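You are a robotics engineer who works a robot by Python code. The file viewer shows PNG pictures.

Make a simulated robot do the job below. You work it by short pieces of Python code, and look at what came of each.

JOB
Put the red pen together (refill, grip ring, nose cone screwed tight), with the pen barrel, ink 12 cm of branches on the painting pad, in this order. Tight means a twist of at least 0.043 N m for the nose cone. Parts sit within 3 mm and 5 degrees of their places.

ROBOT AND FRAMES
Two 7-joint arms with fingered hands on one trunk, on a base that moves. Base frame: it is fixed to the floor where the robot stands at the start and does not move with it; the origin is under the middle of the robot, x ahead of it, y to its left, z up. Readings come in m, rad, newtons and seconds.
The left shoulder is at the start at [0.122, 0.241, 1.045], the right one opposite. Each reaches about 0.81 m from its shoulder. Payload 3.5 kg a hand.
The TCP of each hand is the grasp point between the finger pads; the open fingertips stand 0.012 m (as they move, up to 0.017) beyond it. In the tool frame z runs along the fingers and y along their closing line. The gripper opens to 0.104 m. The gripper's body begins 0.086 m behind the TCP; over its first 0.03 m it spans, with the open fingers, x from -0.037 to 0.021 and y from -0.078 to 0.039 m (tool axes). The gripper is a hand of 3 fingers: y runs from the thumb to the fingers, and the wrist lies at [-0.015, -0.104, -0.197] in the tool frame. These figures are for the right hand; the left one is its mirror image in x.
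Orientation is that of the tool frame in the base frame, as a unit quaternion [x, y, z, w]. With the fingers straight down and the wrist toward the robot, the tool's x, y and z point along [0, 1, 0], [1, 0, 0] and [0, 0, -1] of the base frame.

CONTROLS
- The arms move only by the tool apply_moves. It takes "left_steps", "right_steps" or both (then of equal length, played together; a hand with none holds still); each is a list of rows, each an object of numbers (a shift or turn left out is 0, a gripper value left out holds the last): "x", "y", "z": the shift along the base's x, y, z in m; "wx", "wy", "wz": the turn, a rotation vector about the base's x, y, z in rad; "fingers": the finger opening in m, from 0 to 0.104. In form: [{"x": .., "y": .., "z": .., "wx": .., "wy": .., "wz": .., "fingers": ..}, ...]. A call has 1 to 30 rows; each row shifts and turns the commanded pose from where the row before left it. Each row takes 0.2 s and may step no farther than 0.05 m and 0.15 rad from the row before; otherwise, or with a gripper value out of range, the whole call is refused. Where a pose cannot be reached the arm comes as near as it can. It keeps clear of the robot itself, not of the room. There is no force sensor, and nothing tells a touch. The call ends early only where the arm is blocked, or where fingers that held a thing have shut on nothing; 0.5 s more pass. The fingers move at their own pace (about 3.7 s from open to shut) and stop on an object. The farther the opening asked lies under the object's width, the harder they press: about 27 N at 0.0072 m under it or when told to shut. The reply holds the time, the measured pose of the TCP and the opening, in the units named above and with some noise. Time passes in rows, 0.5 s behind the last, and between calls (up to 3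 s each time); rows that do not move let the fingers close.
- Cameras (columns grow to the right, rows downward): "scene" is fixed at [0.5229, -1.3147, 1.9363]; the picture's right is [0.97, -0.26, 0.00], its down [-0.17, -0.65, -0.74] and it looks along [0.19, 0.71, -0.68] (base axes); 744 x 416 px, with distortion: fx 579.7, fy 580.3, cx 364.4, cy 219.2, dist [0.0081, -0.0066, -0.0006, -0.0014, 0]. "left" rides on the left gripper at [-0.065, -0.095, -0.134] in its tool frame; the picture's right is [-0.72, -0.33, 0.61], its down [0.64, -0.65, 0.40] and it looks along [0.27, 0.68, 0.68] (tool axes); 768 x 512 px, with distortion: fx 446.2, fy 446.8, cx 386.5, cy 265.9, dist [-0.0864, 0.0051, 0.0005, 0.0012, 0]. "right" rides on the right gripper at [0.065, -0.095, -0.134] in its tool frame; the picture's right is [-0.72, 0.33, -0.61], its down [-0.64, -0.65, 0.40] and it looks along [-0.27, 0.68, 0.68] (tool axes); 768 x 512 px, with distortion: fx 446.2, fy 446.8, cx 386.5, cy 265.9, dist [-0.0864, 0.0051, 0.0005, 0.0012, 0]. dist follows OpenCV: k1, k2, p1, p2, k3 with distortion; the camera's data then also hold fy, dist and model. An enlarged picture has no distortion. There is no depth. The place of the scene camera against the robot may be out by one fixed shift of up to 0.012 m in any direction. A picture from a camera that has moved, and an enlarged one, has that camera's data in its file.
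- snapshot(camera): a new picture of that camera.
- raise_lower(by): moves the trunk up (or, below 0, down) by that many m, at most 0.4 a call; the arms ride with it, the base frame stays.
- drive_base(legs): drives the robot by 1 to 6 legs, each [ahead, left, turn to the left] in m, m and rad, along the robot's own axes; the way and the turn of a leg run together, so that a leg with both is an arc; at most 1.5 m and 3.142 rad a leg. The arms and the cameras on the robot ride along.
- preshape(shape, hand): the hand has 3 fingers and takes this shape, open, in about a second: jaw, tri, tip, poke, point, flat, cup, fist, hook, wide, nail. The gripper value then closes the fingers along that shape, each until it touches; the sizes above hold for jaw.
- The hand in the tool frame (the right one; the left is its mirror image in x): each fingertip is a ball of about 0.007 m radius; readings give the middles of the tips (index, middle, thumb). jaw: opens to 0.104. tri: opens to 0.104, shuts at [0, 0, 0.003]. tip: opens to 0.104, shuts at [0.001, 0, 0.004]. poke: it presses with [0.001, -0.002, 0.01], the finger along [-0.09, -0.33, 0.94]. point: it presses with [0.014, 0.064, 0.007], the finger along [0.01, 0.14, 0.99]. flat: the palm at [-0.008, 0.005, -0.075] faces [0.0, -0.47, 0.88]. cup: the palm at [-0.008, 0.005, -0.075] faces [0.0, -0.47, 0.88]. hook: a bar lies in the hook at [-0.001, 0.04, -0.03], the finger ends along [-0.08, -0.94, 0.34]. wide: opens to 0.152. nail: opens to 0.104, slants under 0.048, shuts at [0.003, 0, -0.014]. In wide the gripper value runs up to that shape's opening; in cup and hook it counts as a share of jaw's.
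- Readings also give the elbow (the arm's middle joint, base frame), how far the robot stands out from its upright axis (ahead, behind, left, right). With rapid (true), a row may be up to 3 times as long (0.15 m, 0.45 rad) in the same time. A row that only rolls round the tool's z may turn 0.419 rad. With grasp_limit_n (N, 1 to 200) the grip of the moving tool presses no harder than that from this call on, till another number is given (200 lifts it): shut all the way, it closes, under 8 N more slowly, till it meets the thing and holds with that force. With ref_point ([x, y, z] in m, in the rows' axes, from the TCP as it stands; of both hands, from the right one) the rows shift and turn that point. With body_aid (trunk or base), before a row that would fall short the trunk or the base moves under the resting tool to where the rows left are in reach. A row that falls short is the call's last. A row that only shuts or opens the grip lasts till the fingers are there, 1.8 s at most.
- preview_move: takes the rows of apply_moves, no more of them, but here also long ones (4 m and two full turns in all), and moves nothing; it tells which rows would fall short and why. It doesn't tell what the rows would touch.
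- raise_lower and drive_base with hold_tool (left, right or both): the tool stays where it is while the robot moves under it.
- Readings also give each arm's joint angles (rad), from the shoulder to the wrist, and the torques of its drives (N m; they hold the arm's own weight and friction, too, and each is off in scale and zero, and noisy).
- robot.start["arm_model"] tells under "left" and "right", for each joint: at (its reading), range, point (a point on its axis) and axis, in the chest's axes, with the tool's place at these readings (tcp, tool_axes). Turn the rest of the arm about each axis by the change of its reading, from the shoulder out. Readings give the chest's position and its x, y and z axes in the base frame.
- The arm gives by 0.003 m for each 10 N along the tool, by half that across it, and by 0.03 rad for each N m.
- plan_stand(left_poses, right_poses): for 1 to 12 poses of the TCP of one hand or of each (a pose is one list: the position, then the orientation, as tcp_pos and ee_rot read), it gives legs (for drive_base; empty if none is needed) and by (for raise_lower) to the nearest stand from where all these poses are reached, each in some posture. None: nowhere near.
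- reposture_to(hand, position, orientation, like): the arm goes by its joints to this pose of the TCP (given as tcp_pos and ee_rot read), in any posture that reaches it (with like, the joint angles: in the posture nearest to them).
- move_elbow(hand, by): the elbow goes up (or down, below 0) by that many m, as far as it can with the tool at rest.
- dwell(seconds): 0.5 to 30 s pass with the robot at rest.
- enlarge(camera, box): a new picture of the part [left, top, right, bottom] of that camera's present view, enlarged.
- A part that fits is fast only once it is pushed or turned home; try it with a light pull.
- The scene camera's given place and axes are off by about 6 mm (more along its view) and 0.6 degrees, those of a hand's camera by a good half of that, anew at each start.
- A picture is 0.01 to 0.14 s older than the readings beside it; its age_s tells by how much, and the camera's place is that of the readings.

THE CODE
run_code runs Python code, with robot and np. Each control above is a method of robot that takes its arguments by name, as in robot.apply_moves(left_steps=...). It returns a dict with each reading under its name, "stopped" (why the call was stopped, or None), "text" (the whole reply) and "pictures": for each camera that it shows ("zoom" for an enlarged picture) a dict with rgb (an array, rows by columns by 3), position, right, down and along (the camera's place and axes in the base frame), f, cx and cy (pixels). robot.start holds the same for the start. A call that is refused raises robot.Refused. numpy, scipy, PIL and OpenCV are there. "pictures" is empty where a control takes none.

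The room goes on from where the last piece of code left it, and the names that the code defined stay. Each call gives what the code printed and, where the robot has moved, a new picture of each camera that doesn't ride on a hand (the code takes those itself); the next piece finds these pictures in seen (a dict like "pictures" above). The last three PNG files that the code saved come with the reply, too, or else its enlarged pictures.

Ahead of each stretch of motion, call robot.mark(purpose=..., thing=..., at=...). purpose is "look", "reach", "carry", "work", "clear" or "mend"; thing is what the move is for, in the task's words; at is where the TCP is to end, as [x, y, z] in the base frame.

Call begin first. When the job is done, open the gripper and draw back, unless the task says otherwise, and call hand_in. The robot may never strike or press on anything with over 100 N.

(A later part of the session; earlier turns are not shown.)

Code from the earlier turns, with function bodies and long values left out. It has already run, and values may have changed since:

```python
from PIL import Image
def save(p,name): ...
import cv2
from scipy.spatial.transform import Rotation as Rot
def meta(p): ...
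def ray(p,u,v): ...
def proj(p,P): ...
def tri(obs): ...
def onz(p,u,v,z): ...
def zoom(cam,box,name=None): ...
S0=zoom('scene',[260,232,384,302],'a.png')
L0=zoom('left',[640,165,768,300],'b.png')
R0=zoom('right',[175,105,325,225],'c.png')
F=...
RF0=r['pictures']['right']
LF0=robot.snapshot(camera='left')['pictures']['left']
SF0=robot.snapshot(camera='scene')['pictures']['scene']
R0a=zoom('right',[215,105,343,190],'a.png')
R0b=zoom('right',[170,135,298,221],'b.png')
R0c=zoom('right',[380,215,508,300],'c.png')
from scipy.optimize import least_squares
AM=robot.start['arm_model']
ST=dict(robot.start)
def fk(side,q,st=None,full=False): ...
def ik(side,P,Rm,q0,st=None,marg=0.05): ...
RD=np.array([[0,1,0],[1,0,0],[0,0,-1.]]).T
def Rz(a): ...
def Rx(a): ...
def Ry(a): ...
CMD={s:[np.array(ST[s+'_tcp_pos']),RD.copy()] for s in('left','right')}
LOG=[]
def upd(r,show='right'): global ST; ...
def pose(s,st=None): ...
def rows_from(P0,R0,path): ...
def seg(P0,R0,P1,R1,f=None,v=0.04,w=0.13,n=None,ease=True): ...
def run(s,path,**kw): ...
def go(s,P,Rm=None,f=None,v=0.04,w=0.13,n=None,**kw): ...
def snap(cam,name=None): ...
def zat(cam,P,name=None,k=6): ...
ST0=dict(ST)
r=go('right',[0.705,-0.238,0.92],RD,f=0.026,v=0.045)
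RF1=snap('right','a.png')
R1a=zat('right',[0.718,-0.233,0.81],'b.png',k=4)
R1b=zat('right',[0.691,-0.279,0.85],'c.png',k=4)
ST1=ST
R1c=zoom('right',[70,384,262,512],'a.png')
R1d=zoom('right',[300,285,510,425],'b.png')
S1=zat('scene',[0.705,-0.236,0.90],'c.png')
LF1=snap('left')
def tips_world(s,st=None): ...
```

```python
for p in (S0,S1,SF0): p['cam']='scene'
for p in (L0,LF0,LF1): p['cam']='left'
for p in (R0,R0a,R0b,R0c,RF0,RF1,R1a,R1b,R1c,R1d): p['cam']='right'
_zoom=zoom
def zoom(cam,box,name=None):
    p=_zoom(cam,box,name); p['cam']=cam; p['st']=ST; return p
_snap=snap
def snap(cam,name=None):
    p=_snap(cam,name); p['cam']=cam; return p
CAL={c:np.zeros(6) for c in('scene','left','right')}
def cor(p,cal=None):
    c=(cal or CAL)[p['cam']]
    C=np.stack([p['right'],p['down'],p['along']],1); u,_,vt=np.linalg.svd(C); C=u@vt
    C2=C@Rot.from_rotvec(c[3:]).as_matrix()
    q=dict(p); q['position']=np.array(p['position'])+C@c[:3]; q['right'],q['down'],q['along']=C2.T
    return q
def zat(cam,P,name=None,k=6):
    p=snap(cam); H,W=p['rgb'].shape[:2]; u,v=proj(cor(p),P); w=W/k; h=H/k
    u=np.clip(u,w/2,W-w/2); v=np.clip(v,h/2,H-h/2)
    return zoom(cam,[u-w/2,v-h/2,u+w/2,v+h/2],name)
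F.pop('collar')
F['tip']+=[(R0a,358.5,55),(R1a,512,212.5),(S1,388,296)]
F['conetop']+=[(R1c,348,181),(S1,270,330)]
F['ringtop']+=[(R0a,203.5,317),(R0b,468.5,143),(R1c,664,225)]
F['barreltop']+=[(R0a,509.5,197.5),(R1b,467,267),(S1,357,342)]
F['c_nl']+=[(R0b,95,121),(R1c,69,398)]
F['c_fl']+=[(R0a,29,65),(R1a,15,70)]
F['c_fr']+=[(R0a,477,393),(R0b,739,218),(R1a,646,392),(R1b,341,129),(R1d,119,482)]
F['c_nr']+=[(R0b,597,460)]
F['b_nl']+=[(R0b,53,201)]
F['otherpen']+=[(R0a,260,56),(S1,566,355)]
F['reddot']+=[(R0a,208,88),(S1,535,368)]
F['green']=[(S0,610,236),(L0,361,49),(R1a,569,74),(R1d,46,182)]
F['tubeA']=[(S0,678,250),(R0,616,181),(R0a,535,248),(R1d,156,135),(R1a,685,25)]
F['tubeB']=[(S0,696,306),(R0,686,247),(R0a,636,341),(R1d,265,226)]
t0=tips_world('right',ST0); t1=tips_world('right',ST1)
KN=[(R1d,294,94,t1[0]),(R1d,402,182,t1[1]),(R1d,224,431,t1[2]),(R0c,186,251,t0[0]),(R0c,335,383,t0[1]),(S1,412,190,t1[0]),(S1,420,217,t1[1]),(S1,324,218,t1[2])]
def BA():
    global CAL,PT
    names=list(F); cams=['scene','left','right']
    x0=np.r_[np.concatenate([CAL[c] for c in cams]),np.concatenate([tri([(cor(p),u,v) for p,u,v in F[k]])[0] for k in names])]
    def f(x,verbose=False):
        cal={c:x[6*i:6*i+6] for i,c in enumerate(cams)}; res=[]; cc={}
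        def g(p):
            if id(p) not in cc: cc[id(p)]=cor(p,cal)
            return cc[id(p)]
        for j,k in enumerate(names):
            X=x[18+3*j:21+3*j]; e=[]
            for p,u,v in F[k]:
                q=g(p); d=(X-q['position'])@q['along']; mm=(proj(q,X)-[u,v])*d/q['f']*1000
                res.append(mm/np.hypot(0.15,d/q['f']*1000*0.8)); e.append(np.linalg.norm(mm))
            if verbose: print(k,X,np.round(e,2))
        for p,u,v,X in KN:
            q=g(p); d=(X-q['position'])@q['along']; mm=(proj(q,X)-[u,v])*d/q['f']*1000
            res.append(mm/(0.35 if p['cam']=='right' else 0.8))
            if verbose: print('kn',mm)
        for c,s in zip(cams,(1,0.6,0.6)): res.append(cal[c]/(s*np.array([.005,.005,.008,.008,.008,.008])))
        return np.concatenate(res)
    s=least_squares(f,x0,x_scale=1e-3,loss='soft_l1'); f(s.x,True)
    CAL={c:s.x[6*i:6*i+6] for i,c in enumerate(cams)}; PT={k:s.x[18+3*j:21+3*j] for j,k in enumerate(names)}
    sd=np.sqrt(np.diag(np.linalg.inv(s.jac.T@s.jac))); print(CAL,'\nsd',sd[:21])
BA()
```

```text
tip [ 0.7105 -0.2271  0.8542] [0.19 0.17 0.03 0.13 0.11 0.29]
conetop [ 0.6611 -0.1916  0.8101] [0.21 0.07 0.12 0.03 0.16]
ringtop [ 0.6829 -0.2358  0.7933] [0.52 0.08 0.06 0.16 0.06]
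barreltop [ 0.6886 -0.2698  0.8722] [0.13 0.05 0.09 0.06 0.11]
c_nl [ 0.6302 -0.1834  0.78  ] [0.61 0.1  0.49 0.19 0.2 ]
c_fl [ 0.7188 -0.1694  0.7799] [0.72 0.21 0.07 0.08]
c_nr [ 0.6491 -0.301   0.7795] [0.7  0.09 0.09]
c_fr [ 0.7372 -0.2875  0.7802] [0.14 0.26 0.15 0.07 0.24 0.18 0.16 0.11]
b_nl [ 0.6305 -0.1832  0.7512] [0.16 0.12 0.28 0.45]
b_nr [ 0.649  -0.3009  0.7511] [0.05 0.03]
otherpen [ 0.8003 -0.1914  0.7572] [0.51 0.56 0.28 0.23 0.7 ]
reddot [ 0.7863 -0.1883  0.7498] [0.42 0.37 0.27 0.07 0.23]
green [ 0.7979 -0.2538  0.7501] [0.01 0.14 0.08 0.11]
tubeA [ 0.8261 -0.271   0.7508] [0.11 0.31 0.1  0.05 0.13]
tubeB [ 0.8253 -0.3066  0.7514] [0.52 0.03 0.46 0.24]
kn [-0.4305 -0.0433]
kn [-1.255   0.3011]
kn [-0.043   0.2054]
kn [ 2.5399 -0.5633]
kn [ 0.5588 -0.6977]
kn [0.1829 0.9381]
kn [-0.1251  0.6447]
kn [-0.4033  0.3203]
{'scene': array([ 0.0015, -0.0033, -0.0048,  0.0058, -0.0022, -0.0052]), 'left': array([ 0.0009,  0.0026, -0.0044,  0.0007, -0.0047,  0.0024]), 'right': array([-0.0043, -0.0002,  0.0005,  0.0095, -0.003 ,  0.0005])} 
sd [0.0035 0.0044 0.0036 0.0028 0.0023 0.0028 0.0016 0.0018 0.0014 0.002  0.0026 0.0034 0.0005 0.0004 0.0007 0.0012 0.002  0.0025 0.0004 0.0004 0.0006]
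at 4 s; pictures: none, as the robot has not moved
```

```python
from scipy.ndimage import map_coordinates, gaussian_filter
def basis(a):
    a=np.array(a,float); a/=np.linalg.norm(a); e=np.cross(a,[0,1,0.]) if abs(a[1])<0.9 else np.cross(a,[1,0,0.]); e/=np.linalg.norm(e); return e,np.cross(a,e),a
def circ(c,r,ax=(0,0,1),n=48):
    e1,e2,_=basis(ax); t=np.linspace(0,2*np.pi,n,endpoint=False)
    return np.array(c)+r*(np.outer(np.cos(t),e1)+np.outer(np.sin(t),e2))
def sph(q,c,r,n=48): return circ(c,r,np.array(c)-q['position'],n)
def overlay(p,ptsl,name,col=(0,255,0),gain=1.0):
    im=np.clip(255*(p['rgb']/255.)**(1/gain),0,255).astype(np.uint8).copy(); q=cor(p)
    for pts in ptsl:
        for u,v in np.atleast_2d(proj(q,pts)):
            if abs(u)<5000 and abs(v)<5000: cv2.circle(im,(int(round(u*16)),int(round(v*16))),12,col,-1,cv2.LINE_AA,4)
    Image.fromarray(im).save(name)
KN=[k for k in KN if not(k[0] is R0c and k[1]==186)]
BA()
overlay(R1d,[sph(cor(R1d),t,0.007) for t in t1],'a.png')
overlay(R0c,[sph(cor(R0c),t,0.007) for t in t0],'b.png')
overlay(S1,[sph(cor(S1),t,0.007,16) for t in t1],'c.png')
```

```text
tip [ 0.7106 -0.2271  0.8538] [0.2  0.18 0.02 0.13 0.11 0.27]
conetop [ 0.6612 -0.1915  0.8097] [0.19 0.07 0.13 0.03 0.15]
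ringtop [ 0.683  -0.2358  0.7928] [0.52 0.08 0.06 0.16 0.05]
barreltop [ 0.6886 -0.2698  0.8718] [0.1  0.03 0.08 0.06 0.13]
c_nl [ 0.6303 -0.1834  0.7796] [0.58 0.1  0.5  0.18 0.18]
c_fl [ 0.7188 -0.1693  0.7795] [0.72 0.2  0.08 0.09]
c_nr [ 0.6491 -0.301   0.7791] [0.7  0.09 0.09]
c_fr [ 0.7373 -0.2874  0.7797] [0.15 0.26 0.15 0.07 0.24 0.18 0.16 0.1 ]
b_nl [ 0.6305 -0.1832  0.7508] [0.15 0.13 0.29 0.45]
b_nr [ 0.6491 -0.3008  0.7507] [0.05 0.03]
otherpen [ 0.8003 -0.1914  0.7568] [0.51 0.57 0.28 0.22 0.69]
reddot [ 0.7864 -0.1883  0.7494] [0.43 0.35 0.27 0.06 0.23]
green [ 0.7979 -0.2537  0.7497] [0.01 0.14 0.08 0.12]
tubeA [ 0.8261 -0.2709  0.7504] [0.1  0.32 0.1  0.06 0.14]
tubeB [ 0.8253 -0.3066  0.751 ] [0.5  0.03 0.47 0.25]
kn [-0.183  -0.1818]
kn [-0.9747  0.1841]
kn [0.1888 0.1568]
kn [ 0.8624 -0.8711]
kn [0.1367 0.6886]
kn [-0.1685  0.3994]
kn [-0.4553  0.0769]
{'scene': array([ 0.0013, -0.0033, -0.0045,  0.0057, -0.0021, -0.0052]), 'left': array([ 0.0013,  0.0025, -0.0041,  0.0006, -0.0048,  0.0027]), 'right': array([-0.0045, -0.    ,  0.001 ,  0.0097, -0.0032,  0.0007])} 
sd [0.0035 0.0044 0.0036 0.0028 0.0023 0.0028 0.0017 0.0018 0.0014 0.002  0.0027 0.0034 0.0005 0.0004 0.0007 0.0012 0.002  0.0026 0.0004 0.0004 0.0006]
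at 4 s; pictures: a.png, b.png, c.png
```

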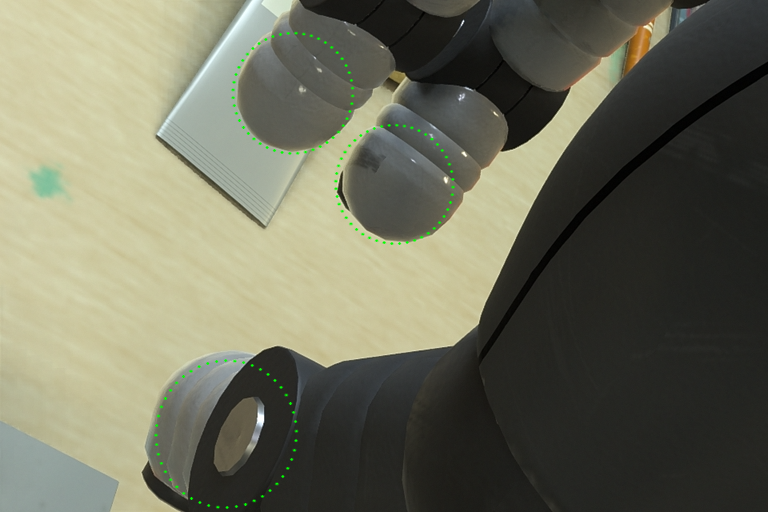

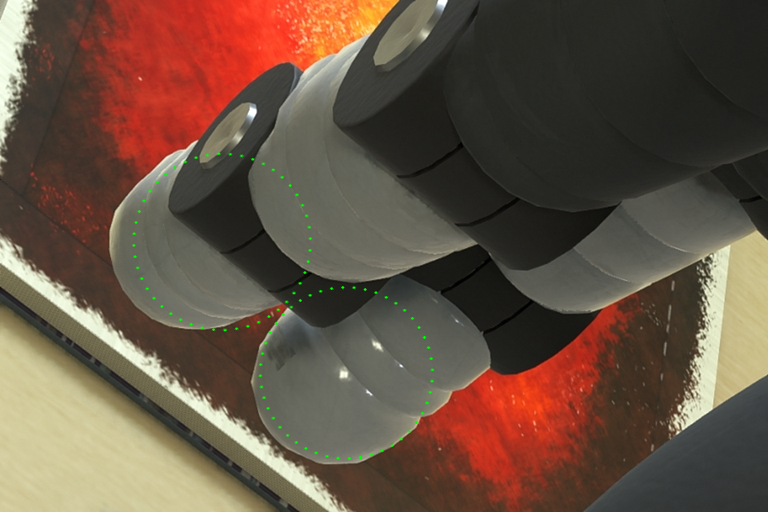

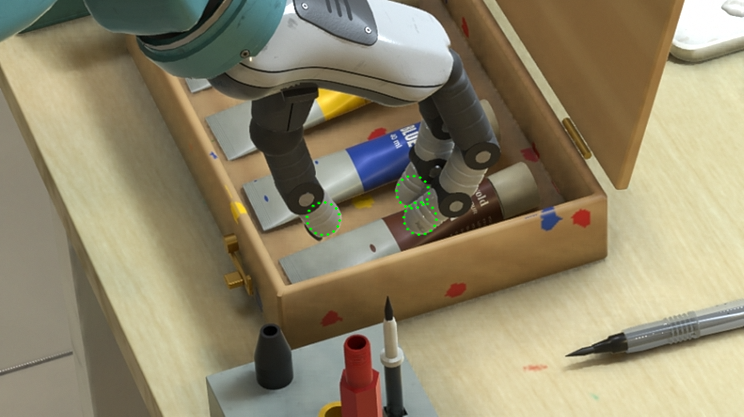

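```python
def sil(q,A,B,rA,rB=None,n=12,sides=(1,-1)):
    rB=rA if rB is None else rB
    A=np.array(A);B=np.array(B);a=(B-A)/np.linalg.norm(B-A); out=[]
    v=q['position']-A; v=v-a*(v@a); D=np.linalg.norm(v); v/=D; s=np.cross(a,v)
    t=np.linspace(0,1,n)[:,None]; r=rA+(rB-rA)*t
    for sg in sides: out.append(A+(B-A)*t+r*(sg*s*np.sqrt(1-(r/D)**2)+v*r/D))
    return out
def arc(q,c,r,ax,a0,a1,n=16):
    a=np.array(ax,float); a/=np.linalg.norm(a); v=q['position']-c; v=v-a*(v@a); v/=np.linalg.norm(v); s=np.cross(a,v)
    t=np.radians(np.linspace(a0,a1,n)); return c+r*(np.outer(np.cos(t),v)+np.outer(np.sin(t),s))
def efit(pics,model,x0,wmm=(1.0,0.6,0.4),prior=None,verbose=True):
    x=np.array(x0,float); qs=[cor(p) for p in pics]
    ims=[gaussian_filter(np.sqrt(p['rgb'].astype(float)+4),(0.8,0.8,0)) for p in pics]
    for w in wmm:
        T=[]
        for q,im in zip(qs,ims):
            cur=model(x,q); U=[];N=[]
            for c in cur:
                uv=np.atleast_2d(proj(q,c)); t=np.gradient(uv,axis=0); t/=np.linalg.norm(t,axis=1)[:,None]; U.append(uv);N.append(t[:,::-1]*[1,-1])
            U=np.vstack(U);N=np.vstack(N); sc=((np.vstack(cur)-q['position'])@q['along']).mean()/q['f']*1000
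            W=max(2.0,w/sc); s=np.arange(-W,W+.01,0.2); pts=U[:,None]+N[:,None]*s[None,:,None]
            pr=np.stack([map_coordinates(im[...,k],[pts[...,1],pts[...,0]],order=3,mode='nearest') for k in range(3)],-1)
            g=np.linalg.norm(np.gradient(pr,0.2,axis=1),axis=2); j=g.argmax(1); gm=g.max(1)
            H_,W_=im.shape[:2]
            ok=(j>0)&(j<len(s)-1)&(gm>0.25)&(U[:,0]>3)&(U[:,0]<W_-4)&(U[:,1]>3)&(U[:,1]<H_-4)
            T.append((U+N*s[j][:,None],N,ok*np.minimum(gm,1.0),sc))
        def f(x,split=False):
            r=[((proj(q,np.vstack(model(x,q)))-t)*N).sum(1)*wt*sc/np.hypot(0.06,0.3*sc) for q,(t,N,wt,sc) in zip(qs,T)]
            if split: return r
            if prior is not None: r.append((x-np.array(x0))/np.array(prior))
            return np.concatenate(r)
        s_=least_squares(f,x,x_scale=1e-3,loss='cauchy'); x=s_.x
    if verbose: print('med',[round(float(np.median(abs(r))),2) for r in f(x,True)],'sd mm',(np.sqrt(np.diag(np.linalg.pinv(s_.jac.T@s_.jac)))*1000).round(2))
    return x
def axv(a,b): v=np.array([a,b,1.]); return v/np.linalg.norm(v)
# refill: collar top centre, tilt, radii, collar thickness
def m_ref(x,q):
    c=x[:3];a=axv(x[3],x[4]); rb,rw,rc,tc=x[5:9]
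    return sil(q,c-a*0.012,c-a*0.030,rb)+sil(q,c+a*0.009,c+a*0.021,rw)+[arc(q,c,rc,a,90,135,8),arc(q,c,rc,a,225,270,8),arc(q,c-a*tc,rc,a,-90,90)]
xr=efit([R0a,R1a,L0,S0],m_ref,[0.7106,-0.2271,0.8165,0,0,0.0032,0.0028,0.005,0.002],wmm=(1.5,1,0.5,0.3)); print('refill',xr*1000)
overlay(R1a,m_ref(xr,cor(R1a)),'a.png')
def hexv(c,a,R,ph):
    e1=np.array([1.,0,0]);e1=e1-a*(e1@a);e1/=np.linalg.norm(e1);e2=np.cross(a,e1)
    t=ph+np.arange(6)*np.pi/3; return c+R*(np.outer(np.cos(t),e1)+np.outer(np.sin(t),e2))
def line(A,B,n=10): return A+(B-A)*np.linspace(0,1,n)[:,None]
def hexsil(q,c,a,R,ph,l0,l1,n=12):
    V=hexv(c,a,R,ph); v=c-q['position']; v=v-a*(v@a); s=np.cross(a,v); k=((V-q['position'])@s)/((V-q['position'])@v)
    return [line(V[i]-a*l0,V[i]-a*l1,n) for i in(k.argmin(),k.argmax())]
def m_bar(x,q):
    c=x[:3];a=axv(x[3],x[4]); ri,rn,ln,R,ph=x[5:10]; V=hexv(c-a*ln,a,R,ph)
    d=np.linalg.norm((V+np.roll(V,-1,0))/2-q['position'],axis=1); o=np.sort(np.argsort(d)[:4])
    return [circ(c,ri,a,32)]+sil(q,c-a*0.002,c-a*0.009,rn)+hexsil(q,c-a*ln,a,R,ph,0.003,0.055)+[line(V[i]*.85+.15*V[(i+1)%6],V[i]*.15+.85*V[(i+1)%6],5) for i in o]
xb=efit([R0a,R1b,S0],m_bar,[0.6886,-0.2698,0.8718,0,0,0.0036,0.0055,0.019,0.009,np.radians(9)],wmm=(1.5,1,0.5,0.3)); print('barrel',xb*1000)
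overlay(R1b,m_bar(xb,cor(R1b)),'b.png')
def m_ring(x,q):
    c=x[:3];a=np.array([0,0,1.]); return [circ(c,x[3],a,32),circ(c,x[4],a,32),arc(q,c-a*x[5],x[4],a,-80,80)]
xg=efit([R0a,R1c,L0],m_ring,[0.683,-0.2358,0.7928,0.006,0.009,0.012]); print('ring',xg*1000)
def m_cone(x,q):
    c=x[:3];a=np.array([0,0,1.]); return [circ(c,x[3],a,32),circ(c,x[4],a,32),arc(q,c-a*x[6],x[5],a,-85,85)]+sil(q,c-a*(x[6]-0.001),c-a*(x[6]-0.010),x[5])
xc=efit([R0b,R1c,L0,S0],m_cone,[0.6612,-0.1915,0.8097,0.0035,0.005,0.009,0.030]); print('cone',xc*1000)
overlay(R1c,m_cone(xc,cor(R1c))+m_ring(xg,cor(R1c)),'c.png',gain=1.5)
```

```text
med [0.11, 0.61, 1.7, 0.63] sd mm [0.02 0.01 0.09 1.42 0.68 0.02 0.02 0.03 0.13]
refill [ 710.6478 -226.991   816.8392   -8.9982   -2.2275    3.7322    2.9529    5.2716    3.1368]
code12:7: RuntimeWarning: invalid value encountered in sqrt
  for sg in sides: out.append(A+(B-A)*t+r*(sg*s*np.sqrt(1-(r/D)**2)+v*r/D))
med [0.48, 0.29, 1.25] sd mm [0.02 0.01 0.03 0.77 0.55 0.01 0.01 0.15 0.02 6.2 ]
barrel [ 688.6229 -269.7487  871.8374   -3.8764    2.8054    4.0729    5.742    19.8102    9.1815  111.3287]
med [0.49, 0.67, 1.04] sd mm [0.02 0.01 0.04 0.01 0.01 0.06]
ring [ 683.1397 -235.7409  792.6506    6.0891    8.9678   12.7802]
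med [0.04, 1.08, 1.63, 0.59] sd mm [0.02 0.02 0.07 0.02 0.02 0.02 0.08]
cone [ 661.2886 -191.4378  809.3698    3.2213    4.6769    8.6259   29.7709]
at 4 s; pictures: a.png, b.png, c.png
```

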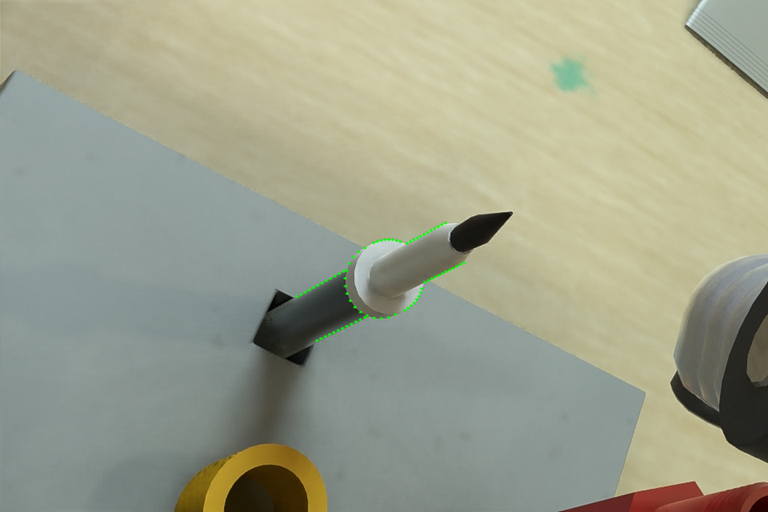

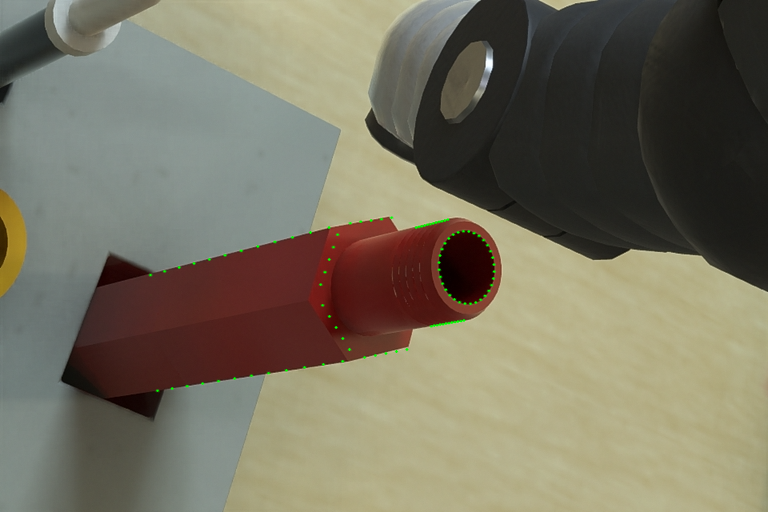

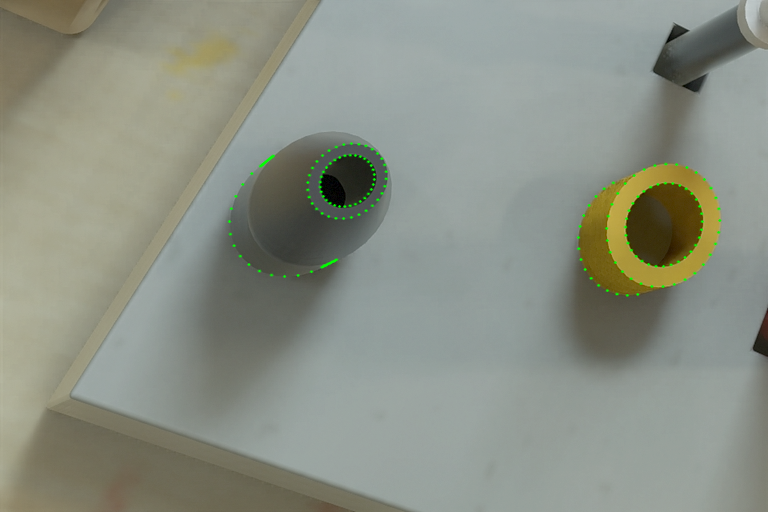

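```python
xb0=xb.copy(); xb0[7]=0.0225; xb0[9]=np.radians(9)
xb=efit([R0a,R1b,S0],m_bar,xb0,wmm=(1,0.5,0.3)); print('barrel',xb*1000)
h=[onz(cor(R1b),u,v,0.7796) for u,v in[(111,252),(61,380),(154,420)]]; print(h,np.linalg.norm(h[0]-h[1]),np.linalg.norm(h[2]-h[1]))
h=[onz(cor(R1a),u,v,0.7796) for u,v in[(277,289),(252,341),(303,366)]]; print(h,np.linalg.norm(h[0]-h[1]),np.linalg.norm(h[2]-h[1]))
def follow(path,q,st,side='right'):
    worst=0;Q=[]
    for P,Rm,_ in path:
        q,e=ik(side,P,Rm,q,st); worst=max(worst,e);Q.append(q)
    return q,worst,np.array(Q)
def shifted(dx,dy,dz=0):
    st=dict(ST); st['chest position']=np.array(ST['chest position'])+[dx,dy,dz]; return st
RHd=np.array([[0,0,-1],[0,1,0],[1,0,0.]]).T   # x down, z ahead
RHu=np.array([[0,0,1],[0,-1,0],[1,0,0.]]).T
Pc=np.array([0.6886,-0.2698,0.878])
for dx,dy in[(0,0),(0.06,0),(0.1,0),(0.14,0),(0.1,-0.05)]:
    st=shifted(dx,dy)
    for nm,q0 in(('now',ST['right_joint angles']),('low',[1.31,.54,-.53,1.47,.65,-1.57,.39])):
        rg=[]
        for sg in(1,-1):
            q=np.array(q0);best=0
            for a in range(0,181,10):
                q,e=ik('right',Pc,Rz(sg*a)@RD,q,st)
                if e>0.003:break
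                best=sg*a
            rg.append(best)
        q,e=ik('right',Pc,RD,np.array(q0),st)
        out=[]
        for yaw in(-45,-20,10):
            Rg=Rz(yaw)@RHd; Pg=np.array([.6886,-.2698,.815])
            q1,e1,_=follow(seg(Pc,RD,Pg,Rg,w=0.25),q,st)
            Pf=np.array([.76,-.45,.98]); Rm=Rz(yaw)@Ry(-90)@RD
            q2,e2,_=follow(seg(Pg,Rg,Pf,Rm,v=.06,w=0.25)+seg(Pf,Rm,[.85,-.55,.84],Rz(10)@RHu,v=.06,w=0.25),q1,st)
            out.append((yaw,round(e1,3),round(e2,3)))
        print(dx,dy,nm,rg,out,q1.round(2),q2.round(2))
```

```text
med [0.49, 0.28, 1.21] sd mm [0.02 0.02 0.03 0.65 0.74 0.01 0.01 0.06 0.01 4.97]
barrel [ 688.6197 -269.7565  871.8367   -4.6745   -1.7158    4.0763    5.7478   21.9413    9.2256  151.8746]
[array([ 0.6979, -0.2602,  0.7796]), array([ 0.6786, -0.2631,  0.7796]), array([ 0.681 , -0.2797,  0.7796])] 0.019566506738846728 0.016862109253967583
[array([ 0.7147, -0.2219,  0.7796]), array([ 0.706 , -0.2232,  0.7796]), array([ 0.7073, -0.2322,  0.7796])] 0.008862606985260998 0.009082338016043606
0 0 now [60, -30] [(-45, np.float64(0.154), np.float64(0.53)), (-20, np.float64(0.0), np.float64(0.53)), (10, np.float64(0.0), np.float64(0.566))] [-1.1   2.42  0.36  1.43 -1.63 -1.09  1.86] [-1.1   2.52  0.42  0.66  1.19 -0.12  2.95]
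0 0 low [80, -100] [(-45, np.float64(0.0), np.float64(0.128)), (-20, np.float64(0.0), np.float64(0.128)), (10, np.float64(0.0), np.float64(0.128))] [ 0.95  0.97 -0.94  1.43 -0.03  0.52 -0.47] [ 1.38  0.45 -0.44  0.2   1.11  0.25  1.09]
0.06 0 now [90, -60] [(-45, np.float64(0.107), np.float64(0.509)), (-20, np.float64(0.0), np.float64(0.509)), (10, np.float64(0.0), np.float64(0.528))] [-1.1   2.15  0.5   1.69 -1.79 -0.93  1.71] [-1.1   2.27  0.79  0.91  0.74 -0.26  2.95]
0.06 0 low [110, -130] [(-45, np.float64(0.0), np.float64(0.001)), (-20, np.float64(0.0), np.float64(0.002)), (10, np.float64(0.0), np.float64(0.0))] [ 0.58  1.03 -0.59  1.69 -0.21  0.45 -0.38] [1.03 0.38 0.25 0.75 1.13 0.03 0.54]
0.1 0 now [120, -70] [(-45, np.float64(0.099), np.float64(0.505)), (-20, np.float64(0.0), np.float64(0.505)), (10, np.float64(0.0), np.float64(0.515))] [-1.1   2.01  0.53  1.84 -1.86 -0.86  1.63] [-1.1   2.05  0.97  1.21  0.49 -0.41  2.95]
0.1 0 low [150, -150] [(-45, np.float64(0.0), np.float64(0.0)), (-20, np.float64(0.0), np.float64(0.0)), (10, np.float64(0.0), np.float64(0.0))] [ 0.31  1.03 -0.34  1.84 -0.35  0.43 -0.29] [ 0.9   0.22  0.58  1.06  0.74 -0.19  0.68]
0.14 0 now [140, -80] [(-45, np.float64(0.108), np.float64(0.496)), (-20, np.float64(0.0), np.float64(0.496)), (10, np.float64(0.0), np.float64(0.502))] [-1.1   1.87  0.52  1.97 -1.93 -0.81  1.57] [-1.1   1.88  1.04  1.43  0.36 -0.49  2.95]
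0.14 0 low [180, -130] [(-45, np.float64(0.0), np.float64(0.0)), (-20, np.float64(0.0), np.float64(0.0)), (10, np.float64(0.0), np.float64(0.0))] [ 0.05  0.98 -0.11  1.97 -0.48  0.44 -0.21] [ 0.76  0.19  0.62  1.29  0.61 -0.28  0.85]
0.1 -0.05 now [110, -50] [(-45, np.float64(0.214), np.float64(0.526)), (-20, np.float64(0.005), np.float64(0.526)), (10, np.float64(0.0), np.float64(0.528))] [-1.1   2.15  0.5   1.92 -1.62 -0.9   1.42] [-1.1   2.05  1.02  1.36  0.43 -0.56  2.95]
0.1 -0.05 low [160, -140] [(-45, np.float64(0.0), np.float64(0.0)), (-20, np.float64(0.0), np.float64(0.0)), (10, np.float64(0.0), np.float64(0.0))] [ 0.37  0.94 -0.42  1.92 -0.55  0.29 -0.15] [ 0.89  0.04  0.66  1.22  0.52 -0.23  0.74]
at 4 s; pictures: none, as the robot has not moved
```

```python
robot.mark(purpose='reach',thing='refill',at=[0.7105,-0.228,0.834])
r=upd(robot.drive_base(legs=[[0.11,0,0]],hold_tool='right')); print(r['robot x, y, heading'])
r=upd(robot.preshape(shape='tip',hand='right'))
CMD['right'][0]=pose('right')[0]
r=go('right',[0.7105,-0.228,0.885],RD,f=0.018,n=4)
print(r['text'])
RF2=snap('right','a.png')
R2a=zat('right',[0.7106,-0.227,0.83],'b.png',k=4)
R2b=zat('right',pose('right')[0],'c.png',k=4)
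S2=zat('scene',[0.705,-0.236,0.86])
```

```text
right t 6.5 tcp [ 0.7037 -0.2365  0.9207] err [-1.3  1.5  0.7] roterr [ 0.    0.   -0.16] open 0.0257
  tips [[0.0085, 0.02, 0.0042], [-0.0085, 0.0195, 0.0042], [-0.0001, -0.021, 0.0025]] 
  q [-0.599, 2.292, 0.942, 1.941, 1.354, -1.005, 1.145] tq [8.12, 2.2, 6.76, -2.24, -0.54, 0.05, -0.06] chest [0.2116, 0.0003, 1.0491]
[0.1077, -0.0001, -0.001]
right t 7.4 tcp [ 0.704  -0.2363  0.9205] err [-1.   1.7  0.5] roterr [0. 0. 0.] open 0.0917
  tips [[-0.0004, 0.0574, 0.0026], [-0.0086, -0.003, -0.0447], [-0.0001, -0.0577, 0.0028]] 
  q [-0.599, 2.292, 0.942, 1.941, 1.354, -1.005, 1.145] tq [8.49, 1.71, 6.61, -1.71, -0.62, 0.02, -0.06] chest [0.2119, 0.0003, 1.0491]
right t 8.8 tcp [ 0.7088 -0.2276  0.8856] err [-1.7  0.4  0.6] roterr [ 0.    0.   -0.16] open 0.0306
  tips [[-0.0009, 0.0208, 0.0044], [-0.0091, -0.0047, -0.047], [-0.0001, -0.0237, 0.0036]] 
  q [-0.67, 2.332, 0.913, 1.939, 1.258, -0.951, 1.237] tq [8.29, 1.93, 6.83, -2.12, -0.52, 0.04, -0.08] chest [0.2118, 0.0003, 1.0491]
clock: 8.8
left_tcp_pos: [0.6752, 0.0331, 1.2053]
left_ee_rot: [0.706, 0.708, 0.0, 0.0]
left_opening: 0.1036
left_shape: jaw
left_fingertips: [[-0.0055, 0.0577, 0.0025], [0.0115, 0.0589, 0.0041], [0.0004, -0.0587, 0.0019]]
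left_joint angles: [2.367, 0.038, -0.956, 1.058, 1.114, -2.011, 0.871]
left_joint torques: [13.84, 0.84, 3.12, 0.16, -0.22, 0.38, 0.0]
left_elbow: [0.4864, 0.231, 1.2032]
right_tcp_pos: [0.7088, -0.2276, 0.8856]
right_ee_rot: [0.708, 0.706, 0.0, 0.0]
right_opening: 0.0306
right_shape: tip
right_fingertips: [[-0.0009, 0.0208, 0.0044], [-0.0091, -0.0047, -0.047], [-0.0001, -0.0237, 0.0036]]
right_joint angles: [-0.67, 2.332, 0.913, 1.939, 1.258, -0.951, 1.237]
right_joint torques: [8.29, 1.93, 6.83, -2.12, -0.52, 0.04, -0.08]
right_elbow: [0.4234, -0.444, 1.1582]
right joints allow a turn about the tool's z of: [1.047, -1.92]
trunk travel left (down, up): [-0.144, 0.61]
robot x, y, heading: [0.1078, -0.0001, -0.001]
stands out: [0.646, 0.24, 0.307, 0.519]
chest position: [0.2118, 0.0003, 1.0491]
chest axes: [[0.9584, 0.0, -0.2853], [0.0, 1.0, 0.0], [0.2853, 0.0, 0.9584]]
at 9 s; pictures: scene, a.png, b.png, c.png
```

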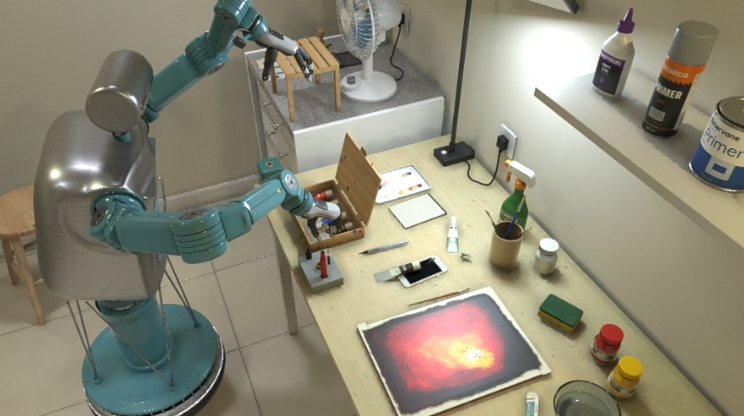

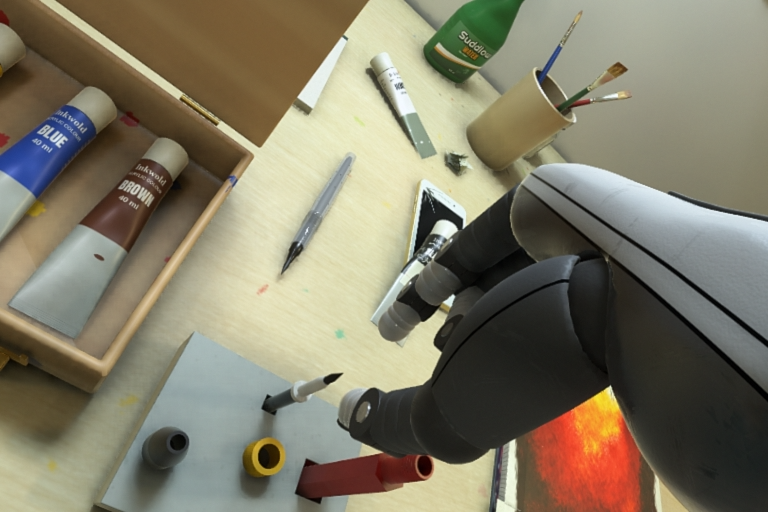

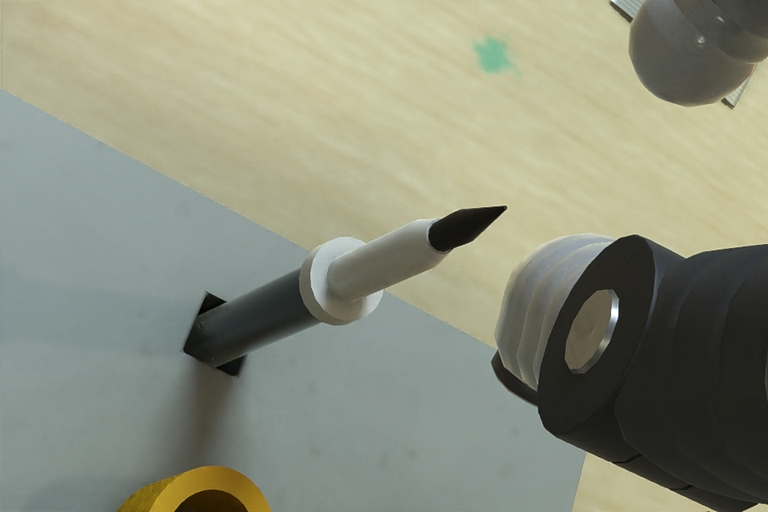

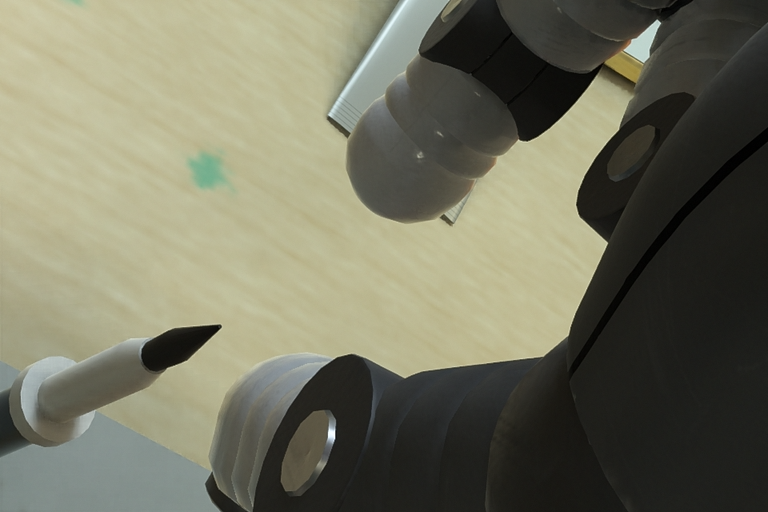

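```python
_cor=cor
def cor(p,cal=None):
    q=_cor(p,cal)
    if 'fix' in p:
        Rf,tf=p['fix']; q['position']=Rf@q['position']+tf
        for k in('right','down','along'): q[k]=Rf@q[k]
    return q
PIV=np.array([0.69,-0.25,0.84])
def m_stand(q):
    c=[PT[k] for k in('c_nl','c_fl','c_fr','c_nr')]
    return [line(c[i]*.95+c[(i+1)%4]*.05,c[i]*.05+c[(i+1)%4]*.95,14) for i in range(4)]
def register(pics,static,x0=None,wmm=(2,1,0.5,0.3),pr=(0.003,0.003,0.001,0.001,0.001,0.002)):
    for p in pics: p.pop('fix',None)
    def mod(x,q):
        Rm=Rot.from_rotvec(x[3:]).as_matrix(); return [(c-PIV)@Rm.T+PIV+x[:3] for c in static(q)]
    x=efit(pics,mod,np.zeros(6) if x0 is None else np.r_[x0[:3],0,0,0],wmm=wmm,prior=np.array(pr)/3)
    Rm=Rot.from_rotvec(x[3:]).as_matrix()
    for p in pics: p['fix']=(Rm.T,PIV-Rm.T@(PIV+x[:3]))
    print('world->reading mm,mrad',x*1000); return x
R2a=zat('right',[0.7106,-0.227,0.83],k=4)
R2c=zoom('right',[250,384,442,512]); R2d=zoom('right',[110,384,302,512])
R2b=zat('right',pose('right')[0],k=4)
S2=zat('scene',[0.705,-0.236,0.86])
stat=lambda q: m_ref(xr,q)+m_bar(xb,q)+m_ring(xg,q)+m_cone(xc,q)
OFF=register([R2a,R2c,R2d,R2b],stat)
overlay(R2c,stat(cor(R2c)),'a.png')
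print(meta(R2b)['position'],RF2['position'])
save(R2b,'b.png'); save(S2,'c.png')
```

```text
med [0.0, 0.17, 0.18, 0.0] sd mm [0.02 0.02 0.04 0.41 0.3  0.3 ]
world->reading mm,mrad [ 0.0405 -1.3262 -0.3722 -0.8761  2.3531 -1.9218]
[ 0.6139 -0.1643  1.0194] [ 0.6139 -0.1643  1.0194]
at 9 s; pictures: a.png, b.png, c.png
```

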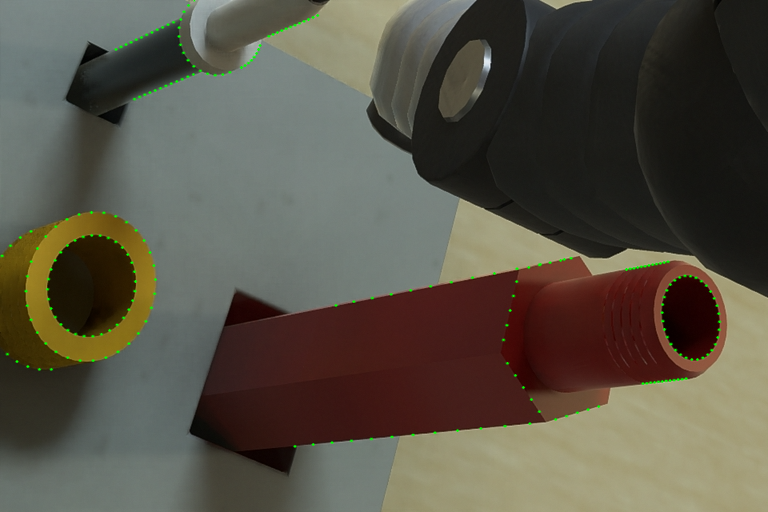

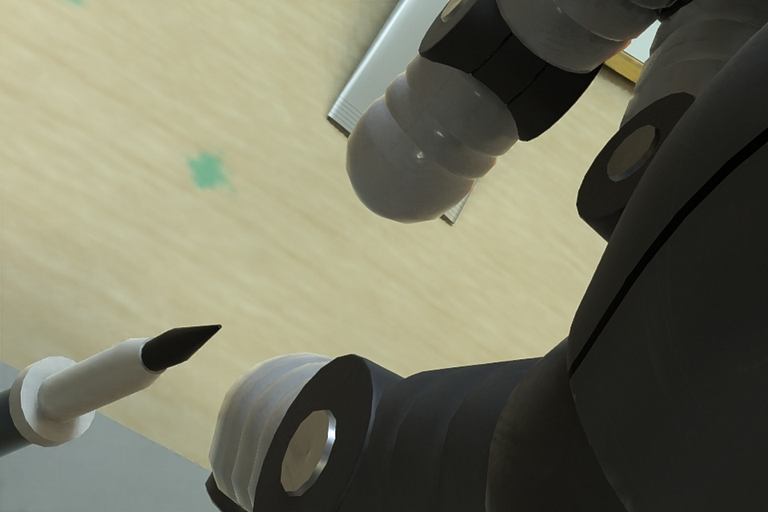

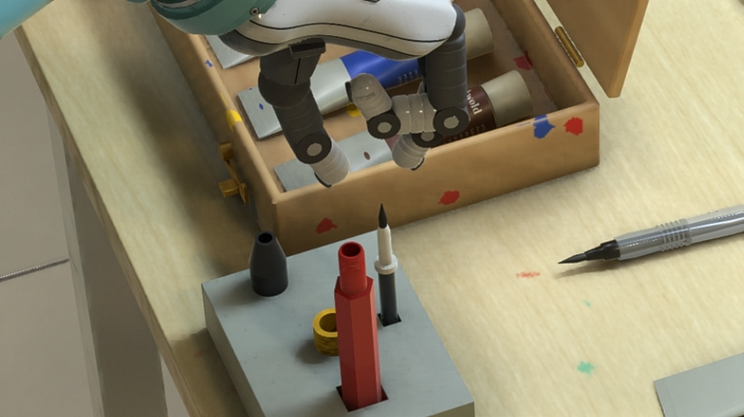

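```python
def w2r(P): return np.array(P)+OFF[:3]
def r2w(P): return np.array(P)-OFF[:3]
tw=r2w(tips_world('right'))
print(tw, onz(cor(R2b),410,158,tw[0,2]), onz(cor(R2b),292,433,tw[2,2]))
def bias(s='right'): return pose(s)[0]-CMD[s][0]
tgt=w2r([0.7106+0.0005,-0.2270+0.0005,0.835])
r=go('right',tgt-bias(),f=0.018,n=5)
R3=zat('right',pose('right')[0]+[0,0,-0.01],k=4)
S3=zat('scene',[0.71,-0.23,0.83],'b.png')
tw=r2w(tips_world('right')); print(tw)
overlay(R3,[sph(cor(R3),t,0.007) for t in tips_world('right')]+[w2r(c) for c in m_ref(xr,cor(R3))],'a.png')
```

```text
[[ 0.7296 -0.2272  0.8816]
 [ 0.704  -0.2354  0.933 ]
 [ 0.6851 -0.2263  0.8824]] [ 0.7235 -0.2268  0.8816] [ 0.6891 -0.2264  0.8824]
right t 10.6 tcp [ 0.7138 -0.2298  0.8325] err [ 1.  -1.6 -1.5] roterr [0. 0. 0.] open 0.0175
  tips [[0.0006, 0.015, 0.0047], [-0.0091, -0.0047, -0.047], [0.0003, -0.0169, 0.0027]] 
  q [-0.778, 2.353, 0.867, 1.929, 1.107, -0.881, 1.344] tq [8.65, 0.86, 6.48, -1.46, -0.65, -0.05, -0.06] chest [0.2119, 0.0003, 1.0491]
[[ 0.7288 -0.2279  0.8282]
 [ 0.7091 -0.2376  0.8799]
 [ 0.6969 -0.2282  0.8302]]
at 11 s; pictures: scene, b.png, a.png
```

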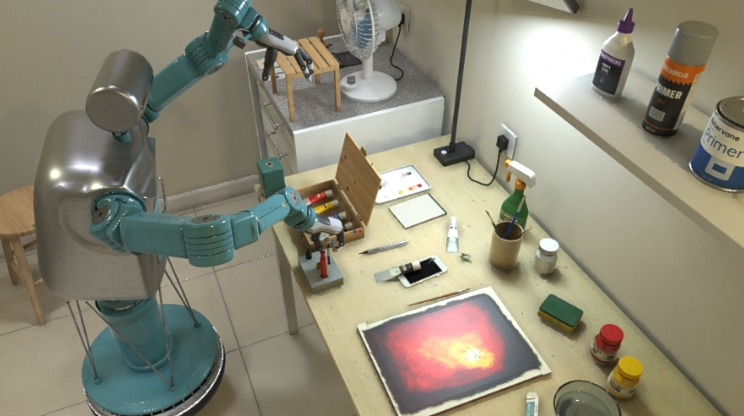

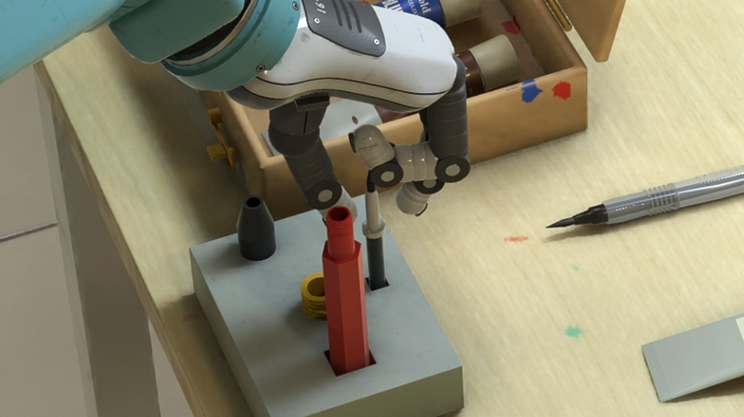

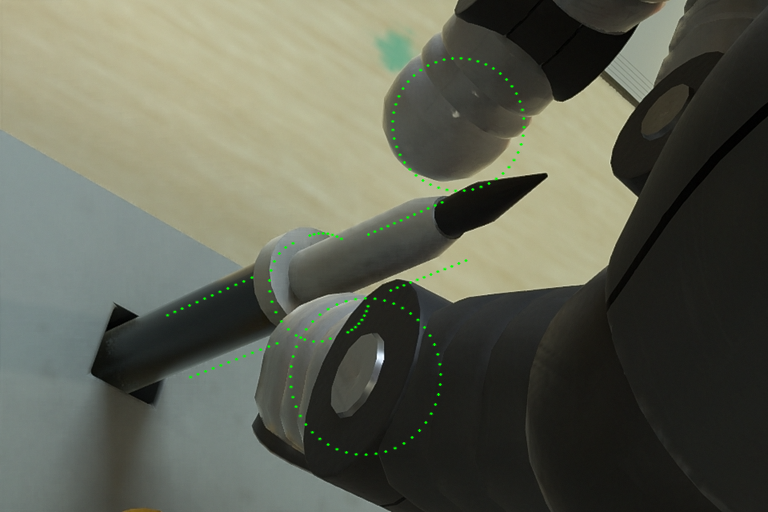

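```python
r=robot.snapshot(camera='right'); print(r['text'],r['taken'])
def Cm(p):
    C=np.stack([p['right'],p['down'],p['along']],1); u,_,vt=np.linalg.svd(C); return u@vt
for p,st in((R0,ST0),(R1d,ST1),(R2b,LOG[-2]),(R3,ST),(r['pictures']['right'],ST)):
    P,Rm=pose('right',st); Pf,Rf=fk('right',st['right_joint angles'],st)
    print(Rm.T@(p['position']-P),Rot.from_matrix(Rm.T@Cm(p)).as_rotvec(),'fk-read',(Pf-P)*1000)
P,Rm=pose('left',ST0); print(Rm.T@(L0['position']-P),Rot.from_matrix(Rm.T@Cm(L0)).as_rotvec())
print(CMD['right'][0], R3['position']-RD@np.array([0.0645,-0.095,-0.134]))
r=robot.preview_move(right_steps=[dict(z=0.0)]); print({k:v for k,v in r.items() if k!='pictures'})
```

```text
taken 
[ 0.0645 -0.0949 -0.1328] [-0.6787  0.8359  2.3439] fk-read [-0.0168  0.0632 -1.8964]
[ 0.0643 -0.0957 -0.1351] [-0.6794  0.8387  2.3414] fk-read [0.0623 0.0418 0.5047]
[ 0.063  -0.0951 -0.1338] [-0.676   0.8373  2.343 ] fk-read [ 0.8834  0.4174 -0.2092]
[ 0.0665 -0.0958 -0.1342] [-0.6791  0.8355  2.3433] fk-read [-0.4573  1.6213  0.413 ]
[ 0.0665 -0.0958 -0.1342] [-0.6791  0.8355  2.3433] fk-read [-0.4573  1.6213  0.413 ]
[-0.0641 -0.0951 -0.1343] [-0.6761 -0.8376 -2.3442]
[ 0.7128 -0.2282  0.834 ] [ 0.713  -0.2278  0.8327]
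{'stopped': None, 'text': 'every row is in reach\nright fingertips at the last pose, as now bent (base frame): [[0.727, -0.229, 0.83], [0.708, -0.238, 0.881], [0.695, -0.229, 0.831]]', 'every row is in reach': '', 'right fingertips at the last pose, as now bent (base frame)': [[0.727, -0.229, 0.83], [0.708, -0.238, 0.881], [0.695, -0.229, 0.831]]}
at 11 s; pictures: scene
```

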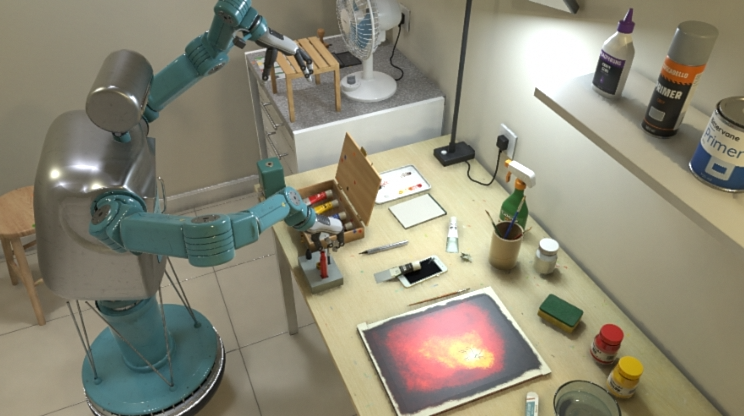

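```python
CT=np.array([0.0646,-0.0952,-0.1341]); CRt=Rot.from_rotvec([-0.6778,0.8370,2.3432]).as_matrix()
def tool_of(p):
    Rm=Cm(p)@CRt.T; P=p['position']-Rm@CT
    if 'fix' in p: Rf,tf=p['fix']; P=Rf@P+tf; Rm=Rf@Rm
    return P,Rm
RF3=snap('right','c.png')
R3b=zat('right',xg[:3],k=4); R3c=zat('right',PT['c_fl'],k=4)
stat=lambda q: m_ref(xr,q)+m_ring(xg,q)+m_stand(q)[:2]
OFF3=register([R3,R3b,R3c],stat,wmm=(2.5,1.5,1,.5,.3))
P,Rm=tool_of(R3); print('tool',P,'cmd',CMD['right'][0], 'prev tool',tool_of(R2a)[0])
tw=P+np.array(ST['right_fingertips'])@Rm.T; print(tw)
print(tri([(cor(R3),445,117),(cor(S3),413,198)]),tri([(cor(R3),332,370),(cor(S3),338,206)]))
overlay(R3,[sph(cor(R3),t,0.007) for t in tw]+stat(cor(R3)),'a.png')
S3z=zat('scene',[0.71,-0.23,0.83],k=14)
overlay(S3z,[sph(cor(S3z),t,0.007,24) for t in tw],'b.png')
```

```text
med [0.0, 0.05, 0.0] sd mm [0.05 0.05 0.11 0.92 0.33 1.33]
world->reading mm,mrad [-0.0905  0.4514 -1.1498 -6.1956 -0.028  -5.864 ]
tool [ 0.713  -0.2284  0.8339] cmd [ 0.7128 -0.2282  0.834 ] prev tool [ 0.7088 -0.2276  0.8856]
[[ 0.728  -0.2277  0.8292]
 [ 0.7084 -0.2377  0.8808]
 [ 0.6961 -0.2282  0.8312]]
(array([ 0.729 , -0.2275,  0.8291]), [0.0006, 0.0006]) (array([ 0.695 , -0.2262,  0.8317]), [0.0002, 0.0002])
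at 11 s; pictures: c.png, a.png, b.png
```

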